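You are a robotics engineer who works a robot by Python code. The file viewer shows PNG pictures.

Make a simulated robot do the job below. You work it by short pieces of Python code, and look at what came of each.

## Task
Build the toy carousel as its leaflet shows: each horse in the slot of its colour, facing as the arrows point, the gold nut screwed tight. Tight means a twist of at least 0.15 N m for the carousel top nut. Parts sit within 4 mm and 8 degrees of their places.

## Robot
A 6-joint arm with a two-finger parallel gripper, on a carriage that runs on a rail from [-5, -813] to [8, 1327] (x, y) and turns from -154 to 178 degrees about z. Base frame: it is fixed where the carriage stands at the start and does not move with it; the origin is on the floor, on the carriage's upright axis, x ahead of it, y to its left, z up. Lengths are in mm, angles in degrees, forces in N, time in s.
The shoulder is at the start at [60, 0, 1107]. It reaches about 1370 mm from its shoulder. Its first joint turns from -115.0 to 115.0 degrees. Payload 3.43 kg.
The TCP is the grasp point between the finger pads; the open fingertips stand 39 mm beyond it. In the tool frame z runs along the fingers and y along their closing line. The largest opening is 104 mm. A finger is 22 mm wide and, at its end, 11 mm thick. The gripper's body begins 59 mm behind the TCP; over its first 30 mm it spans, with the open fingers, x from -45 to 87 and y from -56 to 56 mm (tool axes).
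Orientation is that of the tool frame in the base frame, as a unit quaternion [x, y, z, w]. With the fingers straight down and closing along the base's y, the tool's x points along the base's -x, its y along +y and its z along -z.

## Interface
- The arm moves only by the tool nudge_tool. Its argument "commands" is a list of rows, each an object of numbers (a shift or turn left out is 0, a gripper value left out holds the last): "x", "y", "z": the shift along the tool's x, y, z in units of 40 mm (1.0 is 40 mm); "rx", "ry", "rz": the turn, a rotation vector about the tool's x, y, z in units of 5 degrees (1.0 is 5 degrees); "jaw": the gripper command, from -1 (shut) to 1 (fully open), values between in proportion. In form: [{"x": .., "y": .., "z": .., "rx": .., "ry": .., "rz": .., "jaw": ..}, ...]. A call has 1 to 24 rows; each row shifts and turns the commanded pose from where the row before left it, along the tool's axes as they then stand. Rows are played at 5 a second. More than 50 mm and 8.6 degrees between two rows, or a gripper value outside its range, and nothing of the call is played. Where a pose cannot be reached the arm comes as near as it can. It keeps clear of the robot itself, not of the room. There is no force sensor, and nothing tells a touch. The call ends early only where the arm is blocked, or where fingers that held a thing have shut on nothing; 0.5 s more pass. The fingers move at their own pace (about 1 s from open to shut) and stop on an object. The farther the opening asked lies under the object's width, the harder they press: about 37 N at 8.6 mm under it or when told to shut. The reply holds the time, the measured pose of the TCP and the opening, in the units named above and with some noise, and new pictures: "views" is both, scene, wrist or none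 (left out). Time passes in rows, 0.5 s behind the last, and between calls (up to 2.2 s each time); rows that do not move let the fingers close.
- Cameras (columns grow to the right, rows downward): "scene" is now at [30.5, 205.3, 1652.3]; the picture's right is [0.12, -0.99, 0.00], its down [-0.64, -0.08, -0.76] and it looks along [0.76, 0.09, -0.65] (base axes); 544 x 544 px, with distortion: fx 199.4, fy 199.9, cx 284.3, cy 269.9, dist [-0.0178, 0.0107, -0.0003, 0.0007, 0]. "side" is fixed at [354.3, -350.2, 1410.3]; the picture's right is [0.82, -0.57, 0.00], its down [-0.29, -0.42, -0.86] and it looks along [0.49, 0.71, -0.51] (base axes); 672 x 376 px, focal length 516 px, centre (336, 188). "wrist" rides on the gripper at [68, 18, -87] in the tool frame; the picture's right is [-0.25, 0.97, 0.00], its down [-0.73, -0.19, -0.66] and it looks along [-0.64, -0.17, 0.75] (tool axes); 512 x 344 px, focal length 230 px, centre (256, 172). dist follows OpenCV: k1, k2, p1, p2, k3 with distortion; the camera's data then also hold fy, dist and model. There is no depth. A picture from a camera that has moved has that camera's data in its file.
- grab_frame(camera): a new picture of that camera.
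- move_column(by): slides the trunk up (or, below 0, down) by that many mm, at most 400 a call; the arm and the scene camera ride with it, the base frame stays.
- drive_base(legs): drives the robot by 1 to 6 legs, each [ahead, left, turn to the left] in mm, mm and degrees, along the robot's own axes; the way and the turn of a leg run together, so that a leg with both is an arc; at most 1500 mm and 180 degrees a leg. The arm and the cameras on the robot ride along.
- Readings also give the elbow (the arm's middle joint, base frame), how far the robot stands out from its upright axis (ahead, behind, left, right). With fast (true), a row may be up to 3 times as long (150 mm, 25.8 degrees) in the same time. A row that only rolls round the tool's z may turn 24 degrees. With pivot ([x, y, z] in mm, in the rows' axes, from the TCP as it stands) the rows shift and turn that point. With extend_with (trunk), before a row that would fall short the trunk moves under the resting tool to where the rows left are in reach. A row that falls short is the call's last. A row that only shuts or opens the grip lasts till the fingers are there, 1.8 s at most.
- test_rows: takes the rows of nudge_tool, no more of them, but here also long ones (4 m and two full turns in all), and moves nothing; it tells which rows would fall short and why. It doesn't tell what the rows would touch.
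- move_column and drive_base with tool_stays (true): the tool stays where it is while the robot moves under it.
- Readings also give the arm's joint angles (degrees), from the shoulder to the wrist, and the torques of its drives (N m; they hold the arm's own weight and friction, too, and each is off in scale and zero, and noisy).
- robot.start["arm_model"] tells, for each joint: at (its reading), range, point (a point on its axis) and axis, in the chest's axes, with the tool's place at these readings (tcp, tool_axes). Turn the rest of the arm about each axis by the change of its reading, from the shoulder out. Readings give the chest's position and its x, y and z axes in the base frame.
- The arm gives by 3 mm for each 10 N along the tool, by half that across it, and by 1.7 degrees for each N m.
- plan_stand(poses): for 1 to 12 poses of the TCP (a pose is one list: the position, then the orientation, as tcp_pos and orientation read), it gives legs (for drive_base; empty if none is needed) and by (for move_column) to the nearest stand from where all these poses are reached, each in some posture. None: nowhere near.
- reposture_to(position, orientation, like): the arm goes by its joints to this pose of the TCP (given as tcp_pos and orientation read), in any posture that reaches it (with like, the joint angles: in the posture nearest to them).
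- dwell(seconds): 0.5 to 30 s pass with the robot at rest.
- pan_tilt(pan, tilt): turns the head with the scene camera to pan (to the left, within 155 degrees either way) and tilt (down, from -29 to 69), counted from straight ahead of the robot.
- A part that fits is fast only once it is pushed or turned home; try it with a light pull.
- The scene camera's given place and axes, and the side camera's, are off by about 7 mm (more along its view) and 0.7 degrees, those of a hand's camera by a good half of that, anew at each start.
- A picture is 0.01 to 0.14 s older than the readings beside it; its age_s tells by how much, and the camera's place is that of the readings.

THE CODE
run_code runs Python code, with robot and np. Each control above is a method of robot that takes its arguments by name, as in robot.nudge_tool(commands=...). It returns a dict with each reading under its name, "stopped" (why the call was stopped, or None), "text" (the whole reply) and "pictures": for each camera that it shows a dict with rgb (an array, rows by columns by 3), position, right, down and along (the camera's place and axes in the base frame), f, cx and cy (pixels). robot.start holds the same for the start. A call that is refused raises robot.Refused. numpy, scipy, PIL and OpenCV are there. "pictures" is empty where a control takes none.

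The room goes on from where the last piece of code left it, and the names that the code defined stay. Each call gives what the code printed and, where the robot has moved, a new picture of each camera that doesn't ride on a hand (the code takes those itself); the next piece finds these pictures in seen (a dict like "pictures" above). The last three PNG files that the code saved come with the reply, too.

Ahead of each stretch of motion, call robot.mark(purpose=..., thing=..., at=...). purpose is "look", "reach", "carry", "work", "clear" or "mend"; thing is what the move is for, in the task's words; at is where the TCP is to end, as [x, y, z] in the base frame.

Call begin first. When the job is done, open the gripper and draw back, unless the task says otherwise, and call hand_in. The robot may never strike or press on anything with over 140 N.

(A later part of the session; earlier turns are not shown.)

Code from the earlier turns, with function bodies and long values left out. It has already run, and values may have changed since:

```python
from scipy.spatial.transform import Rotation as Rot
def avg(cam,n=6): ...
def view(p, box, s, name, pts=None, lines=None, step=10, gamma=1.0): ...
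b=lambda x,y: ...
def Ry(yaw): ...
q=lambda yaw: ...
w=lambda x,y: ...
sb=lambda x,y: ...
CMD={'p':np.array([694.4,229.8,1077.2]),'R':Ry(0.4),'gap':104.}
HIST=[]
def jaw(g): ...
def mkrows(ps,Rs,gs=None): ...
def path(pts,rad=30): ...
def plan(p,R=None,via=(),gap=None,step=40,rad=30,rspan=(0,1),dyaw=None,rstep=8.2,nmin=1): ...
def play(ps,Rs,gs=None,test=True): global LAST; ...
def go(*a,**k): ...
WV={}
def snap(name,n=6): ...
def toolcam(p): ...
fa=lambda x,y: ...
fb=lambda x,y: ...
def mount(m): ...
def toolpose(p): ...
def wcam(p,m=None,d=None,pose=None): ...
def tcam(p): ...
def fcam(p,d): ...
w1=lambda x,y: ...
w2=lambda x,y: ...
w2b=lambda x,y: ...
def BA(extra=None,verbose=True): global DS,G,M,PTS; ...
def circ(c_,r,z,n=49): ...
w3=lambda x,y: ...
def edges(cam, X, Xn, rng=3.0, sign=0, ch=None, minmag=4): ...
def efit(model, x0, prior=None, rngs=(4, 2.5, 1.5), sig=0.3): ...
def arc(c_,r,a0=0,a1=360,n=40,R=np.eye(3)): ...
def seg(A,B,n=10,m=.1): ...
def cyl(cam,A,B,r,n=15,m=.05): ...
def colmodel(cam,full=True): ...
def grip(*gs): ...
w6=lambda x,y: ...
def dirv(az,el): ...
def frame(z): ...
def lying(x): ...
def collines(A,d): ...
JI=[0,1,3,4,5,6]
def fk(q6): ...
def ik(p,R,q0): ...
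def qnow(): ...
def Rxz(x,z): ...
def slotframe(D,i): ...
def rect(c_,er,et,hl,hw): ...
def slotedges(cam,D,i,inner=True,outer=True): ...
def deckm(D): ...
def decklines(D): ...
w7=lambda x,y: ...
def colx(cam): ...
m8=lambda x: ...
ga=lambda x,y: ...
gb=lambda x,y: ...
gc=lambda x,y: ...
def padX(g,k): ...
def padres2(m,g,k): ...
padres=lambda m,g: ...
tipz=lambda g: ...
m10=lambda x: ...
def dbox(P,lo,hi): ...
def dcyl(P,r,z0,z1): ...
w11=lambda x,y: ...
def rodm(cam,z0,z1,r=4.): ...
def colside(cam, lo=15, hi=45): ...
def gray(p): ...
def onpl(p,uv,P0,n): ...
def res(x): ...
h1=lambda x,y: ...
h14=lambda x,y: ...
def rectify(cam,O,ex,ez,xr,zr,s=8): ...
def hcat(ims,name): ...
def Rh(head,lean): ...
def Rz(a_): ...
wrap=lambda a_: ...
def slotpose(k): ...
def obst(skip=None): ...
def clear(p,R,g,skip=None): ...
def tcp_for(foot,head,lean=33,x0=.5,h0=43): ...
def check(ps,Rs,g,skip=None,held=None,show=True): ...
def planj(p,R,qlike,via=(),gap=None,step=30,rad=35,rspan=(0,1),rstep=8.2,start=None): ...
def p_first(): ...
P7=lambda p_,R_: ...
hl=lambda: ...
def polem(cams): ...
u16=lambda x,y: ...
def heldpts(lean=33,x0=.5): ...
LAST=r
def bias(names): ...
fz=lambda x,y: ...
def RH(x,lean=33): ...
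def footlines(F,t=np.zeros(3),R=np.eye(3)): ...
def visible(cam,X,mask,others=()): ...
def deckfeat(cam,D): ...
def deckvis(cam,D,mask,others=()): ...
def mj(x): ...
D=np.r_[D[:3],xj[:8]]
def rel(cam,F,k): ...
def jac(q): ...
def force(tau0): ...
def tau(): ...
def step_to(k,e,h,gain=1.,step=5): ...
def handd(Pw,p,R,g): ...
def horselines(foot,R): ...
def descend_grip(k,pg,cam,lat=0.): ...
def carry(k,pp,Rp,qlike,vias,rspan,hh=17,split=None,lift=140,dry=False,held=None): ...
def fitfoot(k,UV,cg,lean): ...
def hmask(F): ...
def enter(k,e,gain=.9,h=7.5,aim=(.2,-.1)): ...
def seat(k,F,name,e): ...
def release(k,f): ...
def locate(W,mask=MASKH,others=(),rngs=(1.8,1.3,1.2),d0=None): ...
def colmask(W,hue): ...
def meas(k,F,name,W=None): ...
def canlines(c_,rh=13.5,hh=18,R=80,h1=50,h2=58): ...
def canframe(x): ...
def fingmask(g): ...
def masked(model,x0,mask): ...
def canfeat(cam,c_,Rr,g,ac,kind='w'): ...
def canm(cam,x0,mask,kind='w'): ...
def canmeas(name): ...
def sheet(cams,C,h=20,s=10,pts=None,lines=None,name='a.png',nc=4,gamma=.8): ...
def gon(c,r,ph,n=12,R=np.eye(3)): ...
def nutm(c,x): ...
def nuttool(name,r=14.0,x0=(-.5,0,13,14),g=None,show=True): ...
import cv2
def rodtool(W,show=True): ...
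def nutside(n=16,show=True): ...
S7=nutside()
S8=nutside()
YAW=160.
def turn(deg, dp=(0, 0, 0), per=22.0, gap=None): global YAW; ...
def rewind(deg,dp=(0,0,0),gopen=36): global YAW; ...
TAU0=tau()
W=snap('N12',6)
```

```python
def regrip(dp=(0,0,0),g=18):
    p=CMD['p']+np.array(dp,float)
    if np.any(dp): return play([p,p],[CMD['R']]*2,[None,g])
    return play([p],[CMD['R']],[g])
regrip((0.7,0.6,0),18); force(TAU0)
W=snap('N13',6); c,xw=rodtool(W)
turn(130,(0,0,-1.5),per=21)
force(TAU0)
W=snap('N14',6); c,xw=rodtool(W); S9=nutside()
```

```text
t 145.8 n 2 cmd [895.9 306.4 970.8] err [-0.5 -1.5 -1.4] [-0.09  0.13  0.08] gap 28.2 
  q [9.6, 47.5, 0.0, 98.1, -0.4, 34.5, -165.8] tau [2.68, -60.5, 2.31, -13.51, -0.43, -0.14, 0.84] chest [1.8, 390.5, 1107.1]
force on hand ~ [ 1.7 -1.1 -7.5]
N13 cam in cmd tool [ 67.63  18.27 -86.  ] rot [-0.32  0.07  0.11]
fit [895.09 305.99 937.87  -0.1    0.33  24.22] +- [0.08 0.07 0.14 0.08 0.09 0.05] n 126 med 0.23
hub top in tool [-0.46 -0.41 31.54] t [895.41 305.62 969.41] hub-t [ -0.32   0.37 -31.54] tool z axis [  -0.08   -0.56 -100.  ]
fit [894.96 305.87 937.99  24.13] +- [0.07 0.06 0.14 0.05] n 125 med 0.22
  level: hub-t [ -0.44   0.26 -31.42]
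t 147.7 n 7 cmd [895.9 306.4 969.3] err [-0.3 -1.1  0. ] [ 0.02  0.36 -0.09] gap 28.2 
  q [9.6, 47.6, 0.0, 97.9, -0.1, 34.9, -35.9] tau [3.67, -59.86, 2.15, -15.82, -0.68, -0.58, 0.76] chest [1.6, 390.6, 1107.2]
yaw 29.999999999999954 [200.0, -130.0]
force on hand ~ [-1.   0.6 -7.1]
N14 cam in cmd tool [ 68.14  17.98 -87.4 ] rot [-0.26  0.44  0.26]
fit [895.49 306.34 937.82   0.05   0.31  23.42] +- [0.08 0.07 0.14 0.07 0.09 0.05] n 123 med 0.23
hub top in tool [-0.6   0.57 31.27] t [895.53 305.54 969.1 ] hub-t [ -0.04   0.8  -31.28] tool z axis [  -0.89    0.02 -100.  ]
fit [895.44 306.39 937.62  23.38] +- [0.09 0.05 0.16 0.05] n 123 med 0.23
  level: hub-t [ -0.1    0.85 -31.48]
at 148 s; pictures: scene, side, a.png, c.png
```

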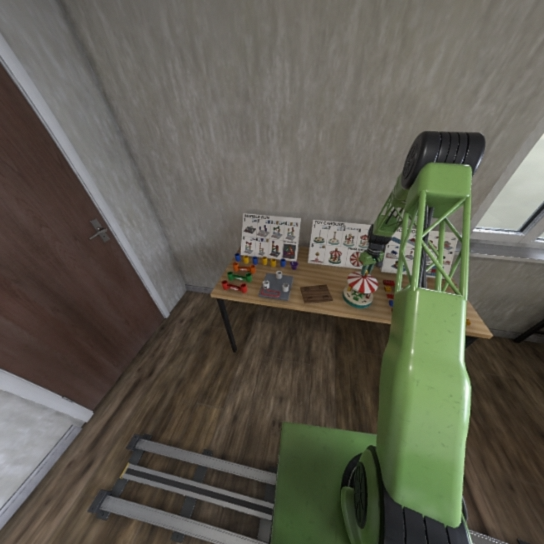

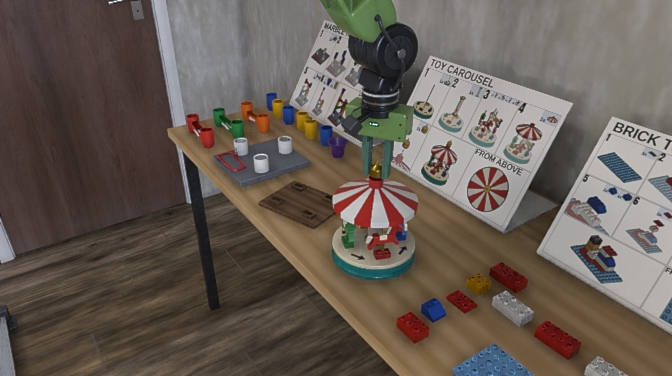

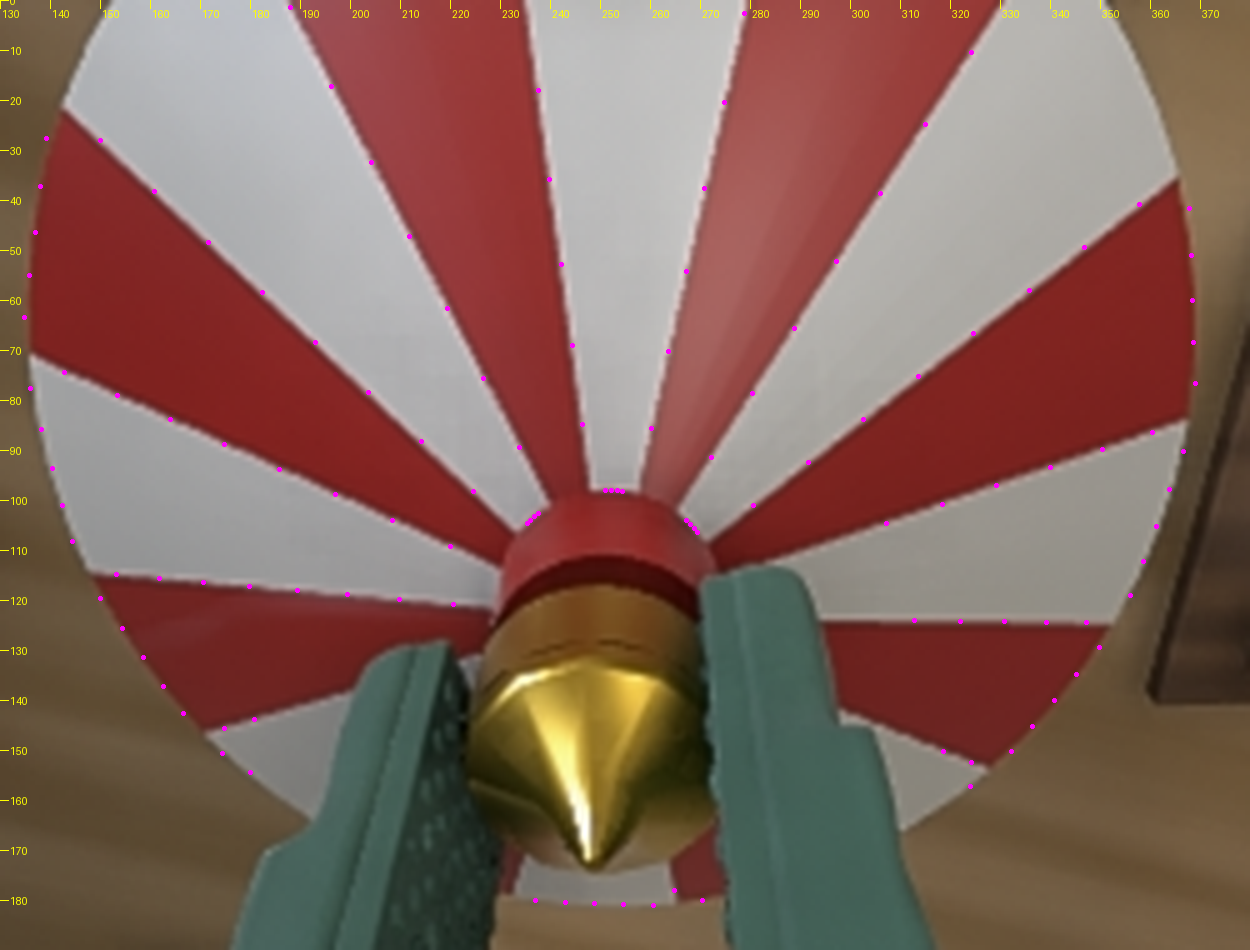

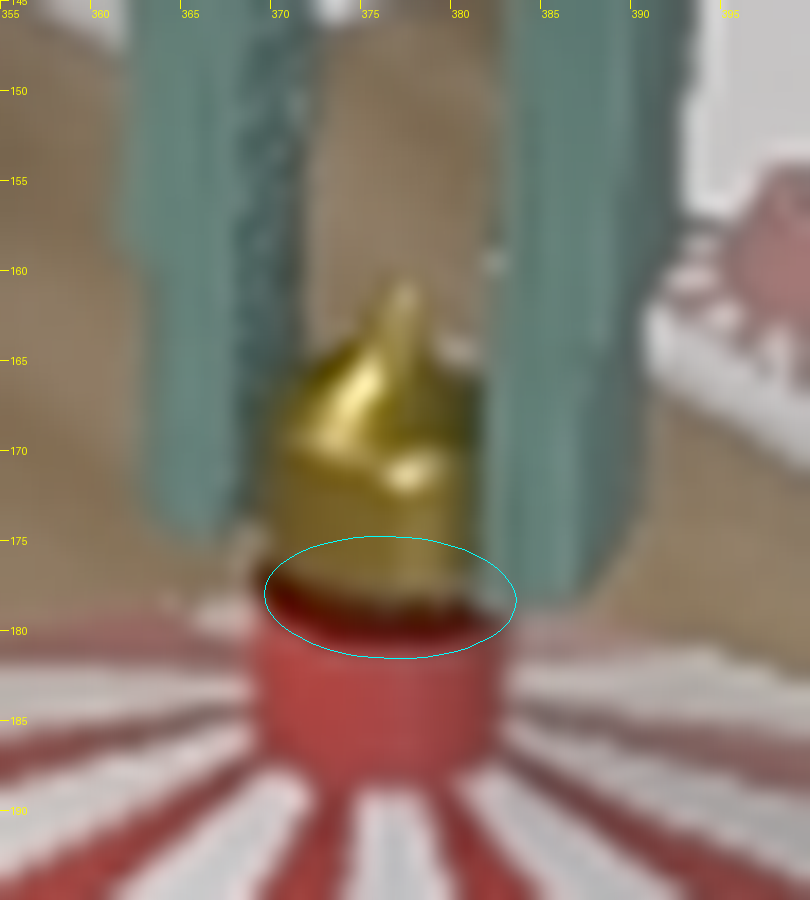

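```python
def shift(A,B,box):
    a=cv2.cvtColor(A['f32'].astype(np.float32),cv2.COLOR_RGB2GRAY)[box[1]:box[3],box[0]:box[2]]; b=cv2.cvtColor(B['f32'].astype(np.float32),cv2.COLOR_RGB2GRAY)[box[1]:box[3],box[0]:box[2]]
    w_=np.eye(2,3,dtype=np.float32); cc,w_=cv2.findTransformECC(a,b,w_,cv2.MOTION_TRANSLATION,(3,100,1e-6),None,1); return w_[:,2].round(2),round(cc,3)
BX={'bricks':(395,265,540,345),'baseL':(328,240,350,275),'baseF':(355,264,395,285),'baseR':(403,235,422,272),'arrL':(348,251,369,263),'arrR':(396,243,410,256),'red':(366,232,400,260),'canopy':(340,192,410,222),'hub':(365,181,388,193)}
def shifts(A,B):
    for k,b in BX.items(): print(k,*shift(A,B,b),end=' | ')
    print()
shifts(S7,S8); shifts(S7,S9)
view(S7,(320,150,430,290),6,'a.png',lines=decklines(D)[:1]); view(S9,(320,150,430,290),6,'b.png',lines=decklines(D)[:1])
```

```text
bricks [-0.   -0.02] 1.0 | baseL [-0.01  0.01] 0.999 | baseF [-0.08  0.  ] 0.996 | baseR [-0.03  0.  ] 0.999 | arrL [0. 0.] 1.0 | arrR [0.   0.01] 1.0 | red [0.02 0.03] 0.998 | canopy [0.   0.01] 1.0 | hub [ 0.   -0.01] 1.0 | 
bricks [-0.03 -0.02] 0.998 | baseL [-0.66 -0.89] 0.991 | baseF [-0.19 -0.61] 0.975 | baseR [-0.43 -0.24] 0.917 | arrL [-0.78 -0.75] 0.987 | arrR [-0.64 -0.25] 0.964 | red [-0.72 -0.7 ] 0.972 | canopy [-0.63 -0.76] 0.991 | hub [-0.28 -0.71] 0.958 |
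at 148 s; pictures: a.png, b.png
```

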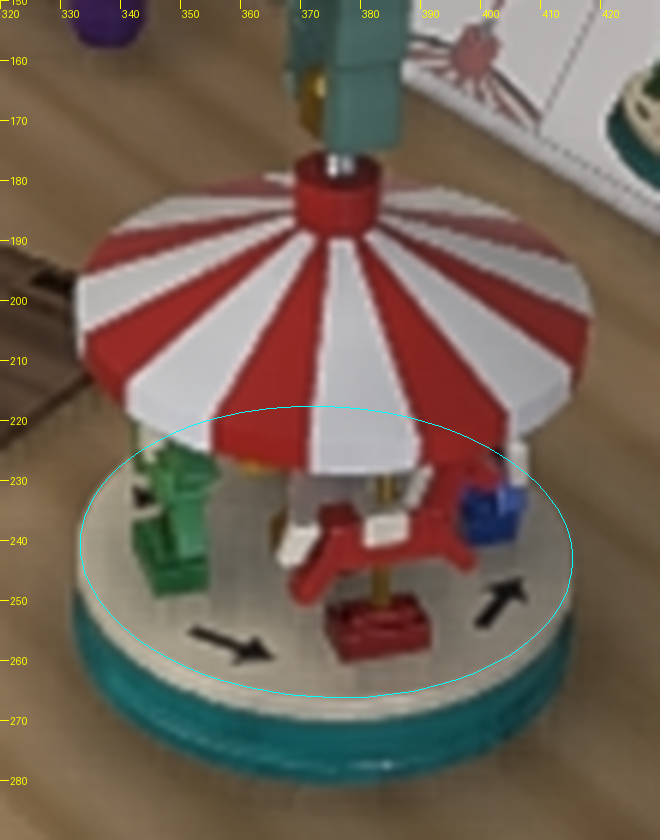

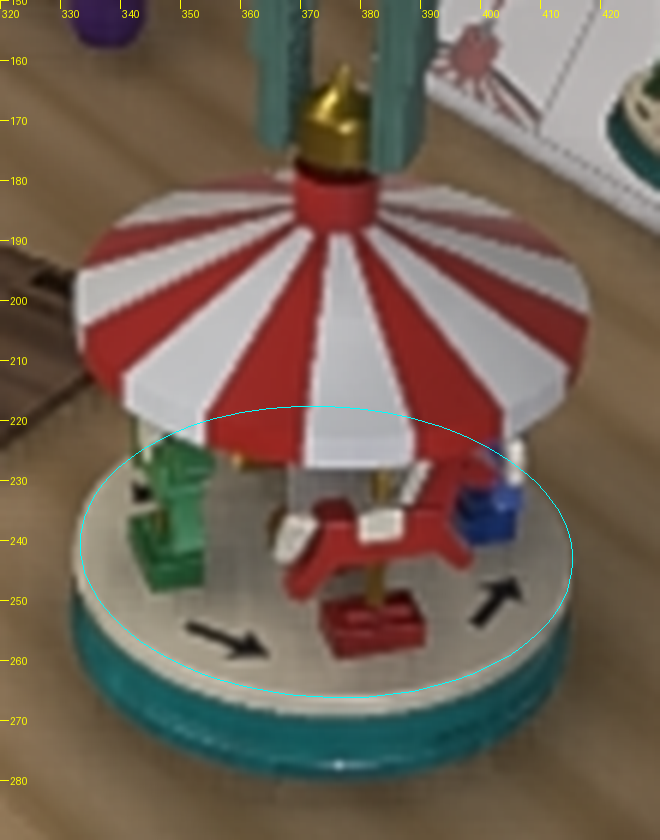

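```python
TAU0=np.array(HIST[[i for i,h in enumerate(HIST) if abs(h['p'][2]-981)<.01][-1]]['r']['joint torques'])[JI]
print(TAU0); force(TAU0)
print('nut in hand N13->N14', shift(WV['N13'],WV['N14'],(236,112,262,124)))
S14=S9
turn(110,(-0.2,0,-4.5),per=21)
force(TAU0)
W=snap('N15',6); c,xw=rodtool(W); S15=nutside(); shifts(S7,S15)
```

```text
[  3.45 -56.31 -13.08  -0.69  -0.06   0.94]
force on hand ~ [-2.5  0.5 -3.9]
nut in hand N13->N14 (array([0.73, 0.11], dtype=float32), 0.929)
t 149.5 n 6 cmd [895.7 306.4 964.8] err [-0.8 -0.2  3.8] [-0.01  0.16 -0.18] gap 28.2 
  q [9.5, 47.7, 0.0, 98.1, -0.2, 34.5, 74.2] tau [3.8, -49.93, 2.92, -12.92, -0.57, -1.15, 0.67] chest [1.0, 390.6, 1107.2]
yaw -80.00000000000004 [90.0, -240.0]
force on hand ~ [-4.7  0.6  8.7]
N15 cam in cmd tool [ 69.38  17.72 -90.4 ] rot [0.07 0.08 0.14]
fit [894.74 307.35 937.69  -0.1   -0.11  23.64] +- [0.07 0.08 0.13 0.09 0.07 0.05] n 122 med 0.21
hub top in tool [ 0.41  0.15 30.57] t [894.71 306.88 968.26] hub-t [  0.03   0.47 -30.57] tool z axis [  -0.15    0.12 -100.  ]
fit [894.82 307.31 937.7   23.61] +- [0.05 0.07 0.13 0.05] n 122 med 0.21
  level: hub-t [  0.11   0.42 -30.57]
bricks [-0.02 -0.01] 0.998 | baseL [-0.46 -0.3 ] 0.937 | baseF [-0.64 -0.13] 0.983 | baseR [-0.33 -0.08] 0.946 | arrL [-0.63 -0.33] 0.944 | arrR [-0.53 -0.05] 0.991 | red [-0.8  -0.23] 0.972 | canopy [-0.74 -0.23] 0.988 | hub [-0.54 -0.23] 0.975 |
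at 149 s; pictures: scene, side, a.png, c.png
```

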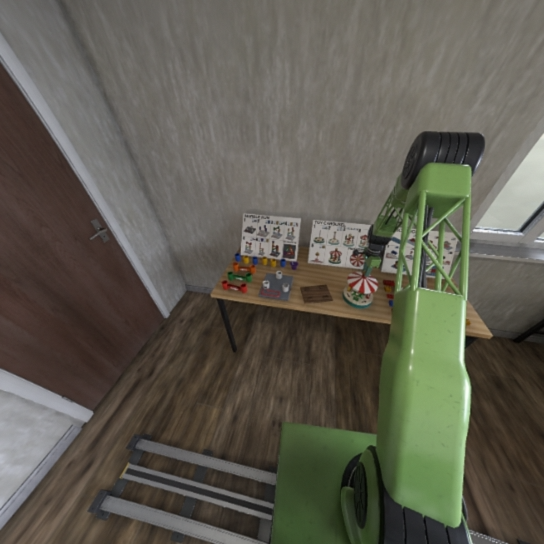

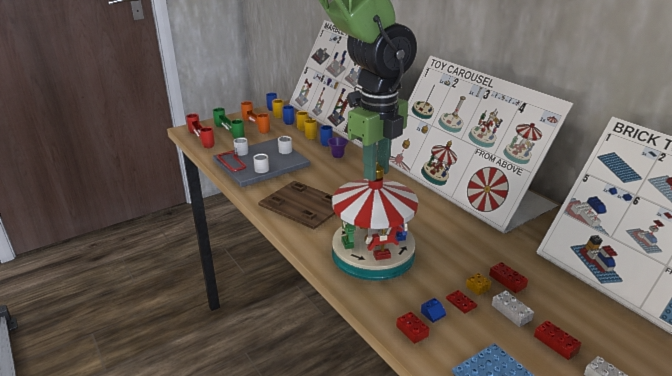

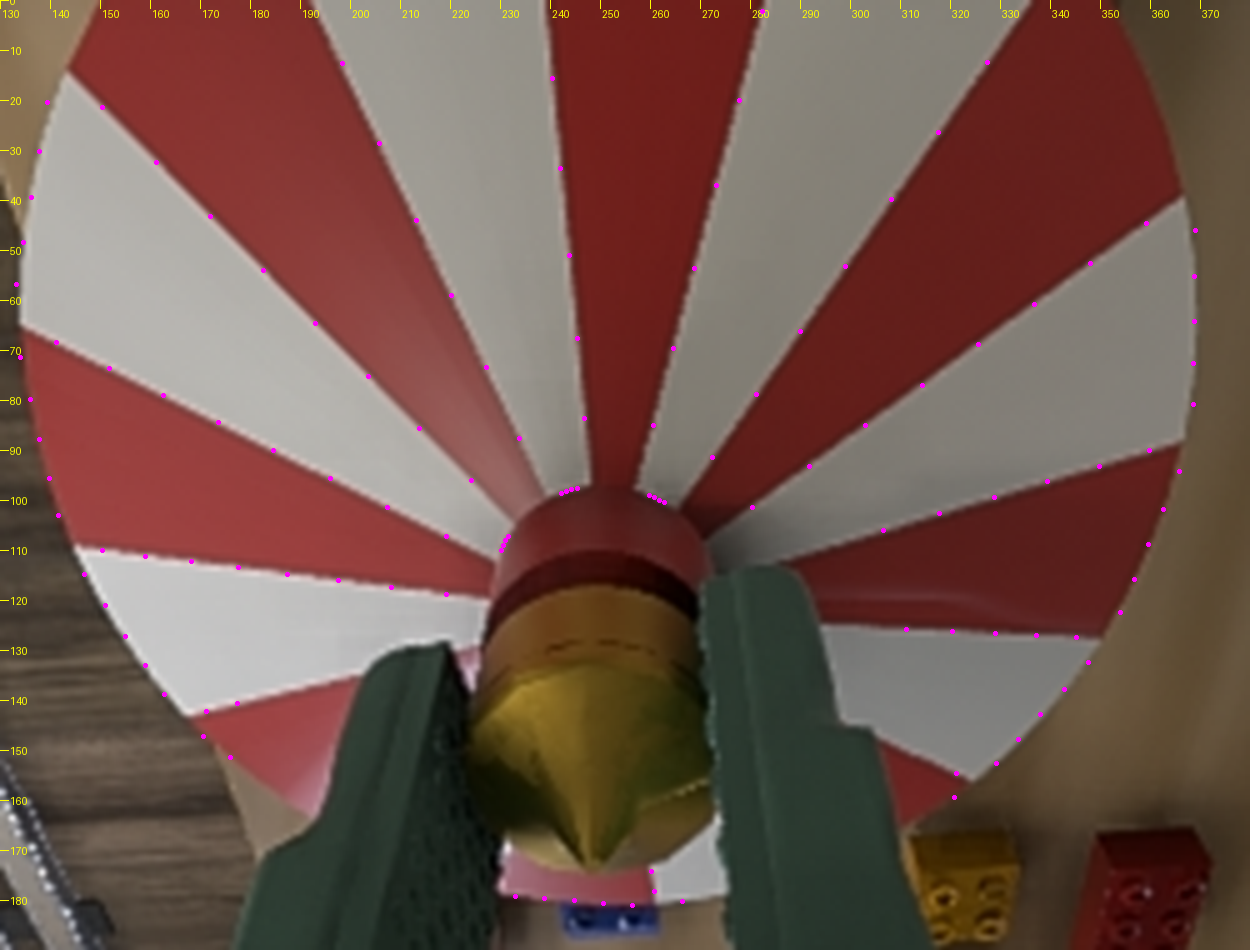

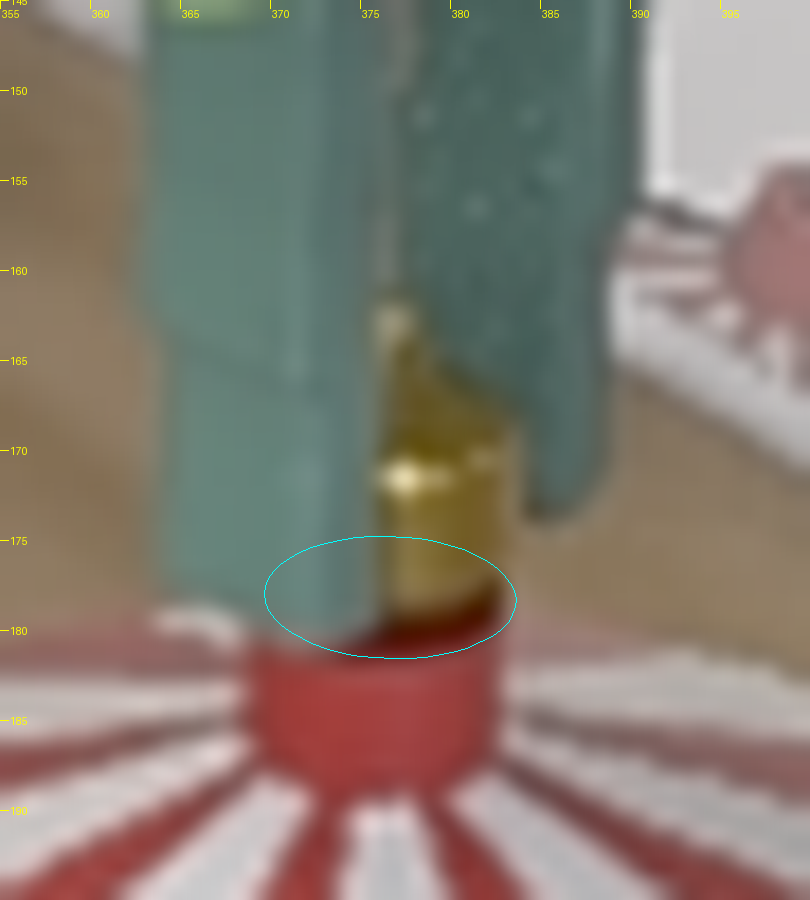

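```python
def tq(n=12):
    T=[];O=[]
    for i in range(n):
        r=robot.grab_frame(camera='wrist')
        if 'joint torques' not in r: print(r.keys()); return
        T.append(r['joint torques']); O.append(Rot.from_matrix(Rot.from_quat(r['orientation']).as_matrix()@CMD['R'].T).as_rotvec(degrees=True))
    T=np.array(T); print('tau',T.mean(0).round(3),'sd',T.std(0).round(3),'rot err',np.mean(O,0),np.std(O,0),'t',r['time_s']); return T.mean(0)
tq()
print([(h['r']['joint angles'][-1],h['r']['joint torques'][-1]) for h in HIST])
```

```text
dict_keys(['stopped', 'text', 'taken', 'pictures'])
[(-9.6, 0.87), (-7.3, 0.91), (-7.4, 0.76), (-7.4, 0.82), (-6.2, 0.9), (139.8, 0.96), (139.8, 0.84), (139.8, 0.92), (139.9, 0.9), (0.3, 0.9), (0.1, 0.88), (-0.3, 0.94), (-3.5, 0.99), (-3.4, 0.92), (-3.4, 0.82), (-38.6, 0.92), (-31.4, 0.96), (-27.5, 0.96), (-27.4, 0.9), (-40.0, 0.89), (-132.5, 0.97), (-133.3, 0.86), (-134.5, 1.3), (-134.3, 0.95), (-133.2, 0.89), (-133.4, 0.84), (-134.5, 0.87), (-134.1, 0.82), (-134.2, 0.99), (-145.8, 0.87), (-147.9, 0.86), (-118.0, 1.16), (-32.6, 0.97), (-31.7, 0.88), (-31.3, 0.82), (-31.1, 0.8), (-30.8, 0.95), (-30.6, 0.88), (-44.2, 0.93), (-42.6, 0.87), (-77.2, 0.96), (-169.3, 0.9), (-169.3, 0.93), (-169.3, 0.89), (-169.3, 0.81), (-169.2, 0.8), (-138.4, 0.94), (-139.7, 0.91), (-8.1, 0.95), (-8.2, 0.86), (-8.0, 0.77), (-7.8, 0.82), (-7.1, 0.89), (-7.2, 0.91), (28.4, 0.87), (28.5, 0.92), (28.4, 0.93), (-9.3, 0.88), (-9.3, 0.87), (-9.2, 0.92), (-8.9, 0.97), (-9.0, 0.97), (-9.6, 1.0), (-9.7, 0.86), (-4.1, 0.96), (-19.3, 0.87), (-19.3, 0.9), (-19.2, 0.97), (-19.2, 0.94), (-166.1, 0.85), (-166.1, 0.94), (-166.3, 0.94), (-56.0, 0.82), (24.2, 0.81), (162.2, 0.88), (-165.9, 0.89), (-165.8, 0.84), (-35.9, 0.76), (74.2, 0.67)]
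at 149 s; pictures: none, as the robot has not moved
```

```python
turn(88,per=22); force(TAU0)
W=snap('N16',6); c,xw=rodtool(W,False); S16=nutside(8,False); shifts(S15,S16)
rewind(328,(0,0.7,2.5)); force(TAU0)
W=snap('N17',6); c,xw=rodtool(W); S17=nutside(); shifts(S15,S17)
```

```text
t 150.8 n 4 cmd [895.7 306.4 964.8] err [-0.4 -0.5  3.5] [0.1  0.13 0.29] gap 28.2 
  q [9.6, 47.7, 0.0, 98.1, 0.1, 34.3, 161.5] tau [3.5, -52.17, 2.49, -11.72, -0.7, -0.66, 0.66] chest [1.3, 390.6, 1107.2]
yaw -168.00000000000006 [10.0, -330.0]
force on hand ~ [-2.   0.3  6.1]
N16 cam in cmd tool [ 68.19  18.28 -90.1 ] rot [-0.04  0.06 -0.33]
fit [895.34 306.32 937.57  -0.11   0.25  23.68] +- [0.09 0.08 0.13 0.08 0.09 0.05] n 123 med 0.26
hub top in tool [-0.14 -0.39 30.38] t [895.53 305.99 967.95] hub-t [ -0.19   0.34 -30.38] tool z axis [   0.13   -0.04 -100.  ]
fit [895.21 306.23 937.58  23.65] +- [0.08 0.05 0.14 0.05] n 123 med 0.25
  level: hub-t [ -0.32   0.25 -30.37]
bricks [0. 0.] 1.0 | baseL [ 0.01 -0.  ] 1.0 | baseF [-0.02  0.02] 1.0 | baseR [-0.01  0.  ] 0.999 | arrL [-0. -0.] 1.0 | arrR [-0.01  0.  ] 1.0 | red [ 0.01 -0.01] 0.999 | canopy [-0.  0.] 1.0 | hub [ 0.02 -0.01] 0.997 | 
t 156.2 n 16 cmd [895.7 307.1 967.3] err [-0.6 -0.4  0.1] [-0.21  0.15 -0.04] gap 36.2 
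  q [9.5, 47.7, 0.0, 98.2, -0.4, 34.3, -165.6] tau [4.11, -57.26, 2.66, -12.45, -0.67, -0.23, 0.96] chest [1.6, 390.6, 1107.2]
force on hand ~ [ 0.   0.6 -0.3]
N17 cam in cmd tool [ 67.54  17.45 -86.4 ] rot [-0.51 -0.09  0.07]
fit [894.98 306.43 937.94  -0.06   0.42  23.78] +- [0.08 0.08 0.14 0.08 0.09 0.05] n 119 med 0.21
hub top in tool [ 0.2   0.46 28.99] t [895.08 307.15 966.93] hub-t [ -0.1   -0.73 -28.99] tool z axis [  -0.46   -0.78 -100.  ]
fit [894.81 306.34 938.03  23.69] +- [0.07 0.06 0.13 0.05] n 117 med 0.21
  level: hub-t [ -0.27  -0.81 -28.89]
bricks [-0.02 -0.01] 1.0 | baseL [-0.03 -0.01] 1.0 | baseF [-0.05  0.01] 1.0 | baseR [-0.02  0.01] 0.999 | arrL [0. 0.] 1.0 | arrR [-0.   -0.01] 1.0 | red [ 0.02 -0.03] 0.996 | canopy [-0.01  0.01] 1.0 | hub [0.05 0.05] 0.963 |
at 156 s; pictures: scene, side, a.png, c.png
```

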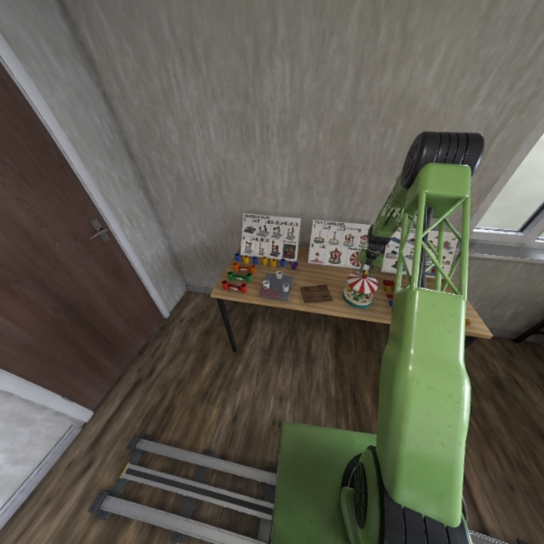

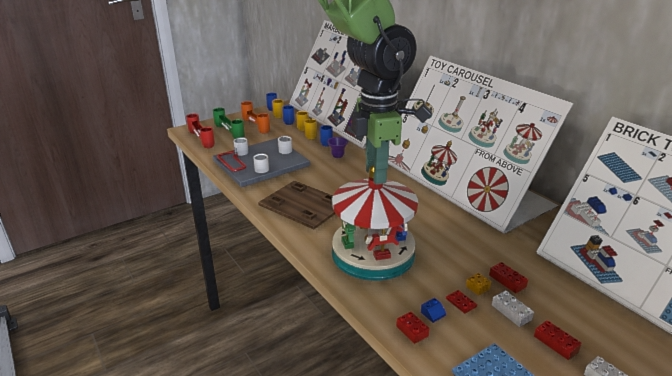

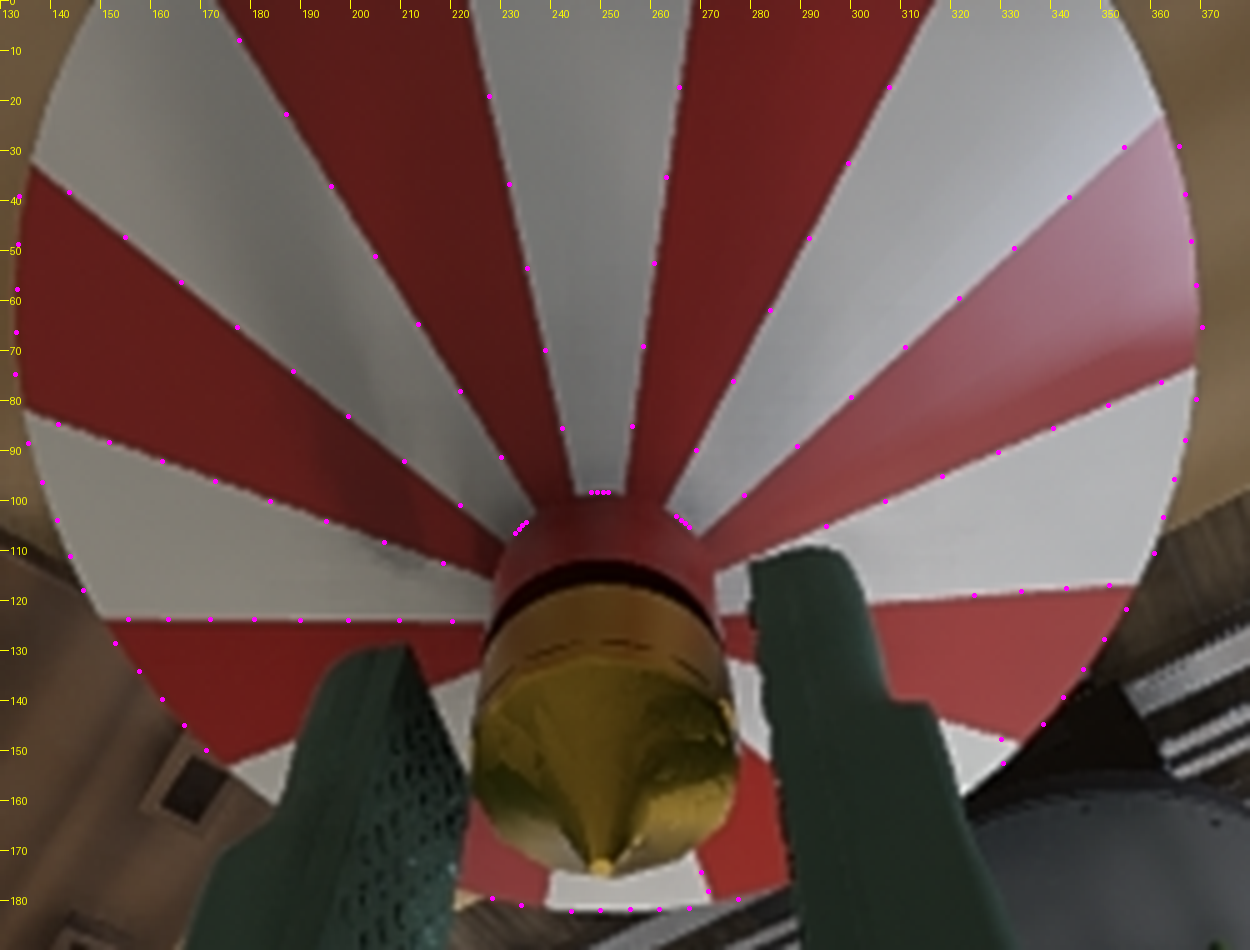

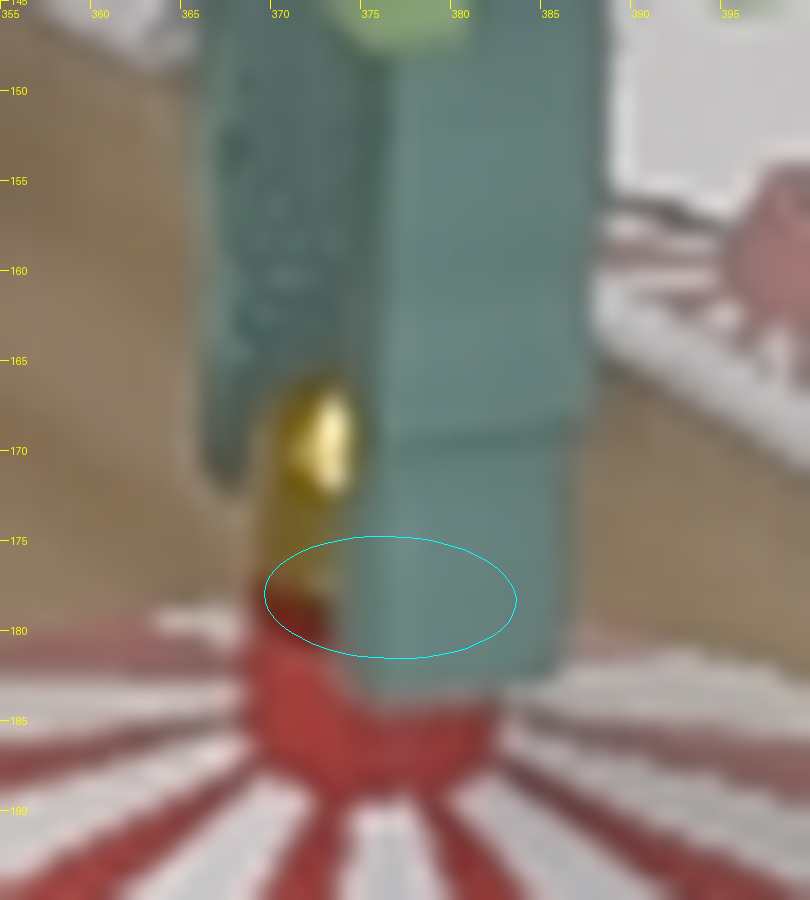

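```python
import io,contextlib
def quiet(f,*a,**k):
    with contextlib.redirect_stdout(io.StringIO()): return f(*a,**k)
LOG=[]
def check(name):
    F=quiet(force,TAU0); W=quiet(snap,name,5); c,xw=quiet(rodtool,W,False); it=(xw[:3]-c['t'])@c['Rt']
    er=Rot.from_matrix(c['Rt']@CMD['R'].T).as_rotvec(degrees=True)[2]
    S=fcam(avg('side',6),DS); sh=shift(S15,S,BX['red'])[0]
    d=dict(name=name,yaw=round(YAW,1),tq=LAST['joint torques'][-1],F=F.round(1),hub=it.round(2),off=(xw[:2]-c['t'][:2]).round(2),can=round(xw[5],2),lag=round(23.7-(xw[5]-er),2),base=sh,gap=LAST['finger_gap']); LOG.append(d); print(d); return d
def stroke(tag,segs,dp,g=23):
    quiet(regrip,(0,0,0),g); d=check(tag+'g')
    for i,a in enumerate(segs):
        r=quiet(turn,a,dp if i==0 else (0,0,0),23.5); d=check(tag+str(i))
        if r['stopped'] or abs(d['base'][0])>.4 or abs(d['tq']-.9)>.33 or abs(d['can']-23.7)>1: print('HALT',r['stopped']); return False
    return True
ok=stroke('S3',(102,113,113),(-0.2,-0.4,-3.6))
S=nutside(); view(tcam(WV[LOG[-1]['name']]),(205,90,295,185),10,'a.png',step=5,gamma=.7)
```

```text
{'name': 'S3g', 'yaw': np.float64(160.0), 'tq': 1.13, 'F': array([-0.3,  0.2,  0.6]), 'hub': array([ 0.27, -0.39, 28.54]), 'off': array([0.29, 0.16]), 'can': np.float64(23.74), 'lag': np.float64(-0.13), 'base': array([0.02, 0.02], dtype=float32), 'gap': 27.9}
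{'name': 'S30', 'yaw': np.float64(58.0), 'tq': 0.72, 'F': array([-0.2, -3.5,  6.7]), 'hub': array([ 0.12,  0.46, 28.13]), 'off': array([-0.45,  0.13]), 'can': np.float64(23.75), 'lag': np.float64(-0.08), 'base': array([-0.  ,  0.01], dtype=float32), 'gap': 27.9}
{'name': 'S31', 'yaw': np.float64(-55.0), 'tq': 0.97, 'F': array([ 0. , -3.4,  4. ]), 'hub': array([ 1.1 ,  0.37, 27.83]), 'off': array([-0.35,  1.06]), 'can': np.float64(23.68), 'lag': np.float64(0.13), 'base': array([ 0.  , -0.05], dtype=float32), 'gap': 27.9}
{'name': 'S32', 'yaw': np.float64(-168.0), 'tq': 0.91, 'F': array([-4. , -2.5,  5. ]), 'hub': array([ 0.58, -0.43, 27.29]), 'off': array([0.48, 0.44]), 'can': np.float64(23.78), 'lag': np.float64(-0.1), 'base': array([ 0.01, -0.08], dtype=float32), 'gap': 27.9}
at 162 s; pictures: scene, side, c.png, a.png
```

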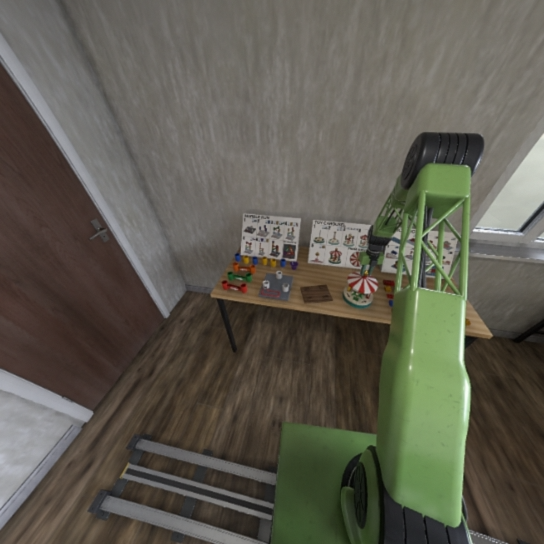

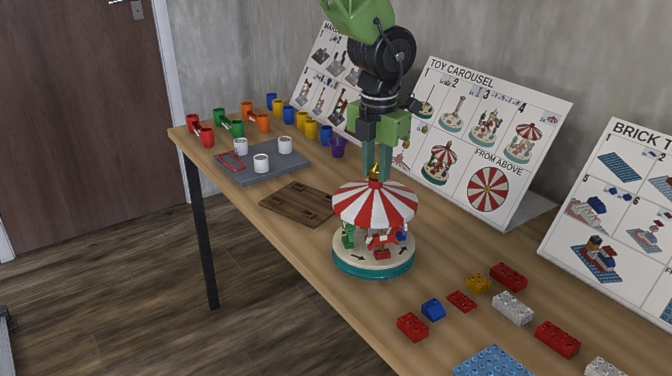

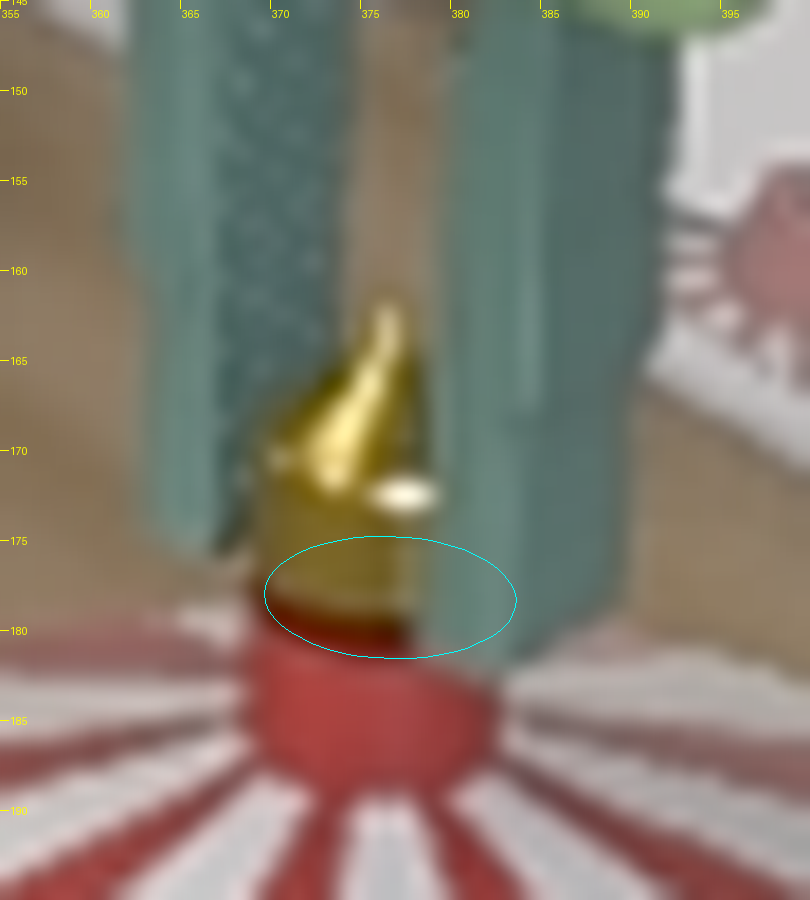

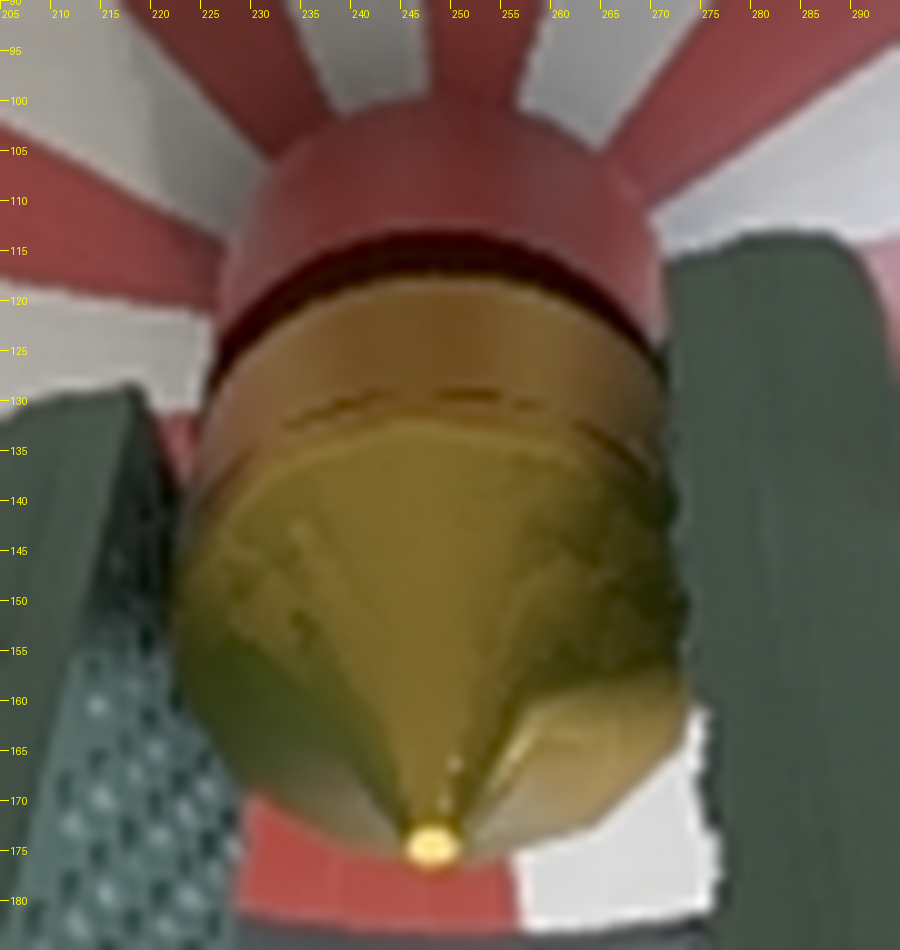

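```python
def rewind2(deg,up,pend,gopen=36):
    global YAW
    p=CMD['p']+[0,0,up]; pe=np.array(pend,float); y=YAW+8
    ps=[p,p,pe];Rs=[CMD['R'],CMD['R'],Ry(y)];gs=[None,gopen,gopen]
    n=int(np.ceil((deg-8)/23.5))
    for i in range(n): y+=(deg-8)/n; ps.append(pe);Rs.append(Ry(y));gs.append(gopen)
    r=play(ps,Rs,gs); YAW=y; return r
print(CMD['p'])
rewind2(328,1.4,[895.4,306.5,968.0]); d=check('R4')
view(tcam(WV['R4']),(205,90,295,185),10,'b.png',step=5,gamma=.7)
if np.linalg.norm(d['off'])<1.1:
    ok=stroke('S4',(102,113,113),(0,0,-3.8))
    S=nutside(); view(tcam(WV[LOG[-1]['name']]),(205,90,295,185),10,'a.png',step=5,gamma=.7)
```

```text
[895.5 306.7 963.7]
t 167.2 n 17 cmd [895.4 306.5 968. ] err [0.  0.  1.2] [0.   0.   0.19] gap 36.2 
  q [9.6, 47.6, 0.0, 98.2, 0.0, 34.4, -166.2] tau [3.74, -56.67, 2.52, -13.15, -0.74, -0.25, 1.05] chest [1.5, 390.6, 1107.2]
{'name': 'R4', 'yaw': np.float64(160.0), 'tq': 1.05, 'F': array([-0.6,  0.4, -0. ]), 'hub': array([ 0.14, -0.07, 30.45]), 'off': array([ 0.14, -0.07]), 'can': np.float64(23.78), 'lag': np.float64(0.02), 'base': array([-0.01, -0.02], dtype=float32), 'gap': 36.2}
{'name': 'S4g', 'yaw': np.float64(160.0), 'tq': 0.92, 'F': array([-0.1,  0.9,  0.7]), 'hub': array([ 0.33, -0.4 , 30.51]), 'off': array([0.44, 0.2 ]), 'can': np.float64(23.73), 'lag': np.float64(0.11), 'base': array([-0.01, -0.01], dtype=float32), 'gap': 27.6}
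{'name': 'S40', 'yaw': np.float64(58.0), 'tq': 0.99, 'F': array([-1.3,  1.1, 10.9]), 'hub': array([ 0.05,  0.44, 30.01]), 'off': array([-0.52,  0.16]), 'can': np.float64(23.67), 'lag': np.float64(0.07), 'base': array([-0.01, -0.01], dtype=float32), 'gap': 27.6}
{'name': 'S41', 'yaw': np.float64(-55.0), 'tq': 0.87, 'F': array([-1.6,  0.2,  9.5]), 'hub': array([ 0.97,  0.43, 29.53]), 'off': array([-0.2 ,  1.03]), 'can': np.float64(23.57), 'lag': np.float64(0.12), 'base': array([-0.01,  0.  ], dtype=float32), 'gap': 27.6}
{'name': 'S42', 'yaw': np.float64(-168.0), 'tq': 0.94, 'F': array([-1.7, -0.9,  5. ]), 'hub': array([ 0.61, -0.41, 29.02]), 'off': array([0.5, 0.6]), 'can': np.float64(23.74), 'lag': np.float64(0.19), 'base': array([-0.01, -0.  ], dtype=float32), 'gap': 27.6}
at 173 s; pictures: scene, side, b.png, c.png, a.png
```

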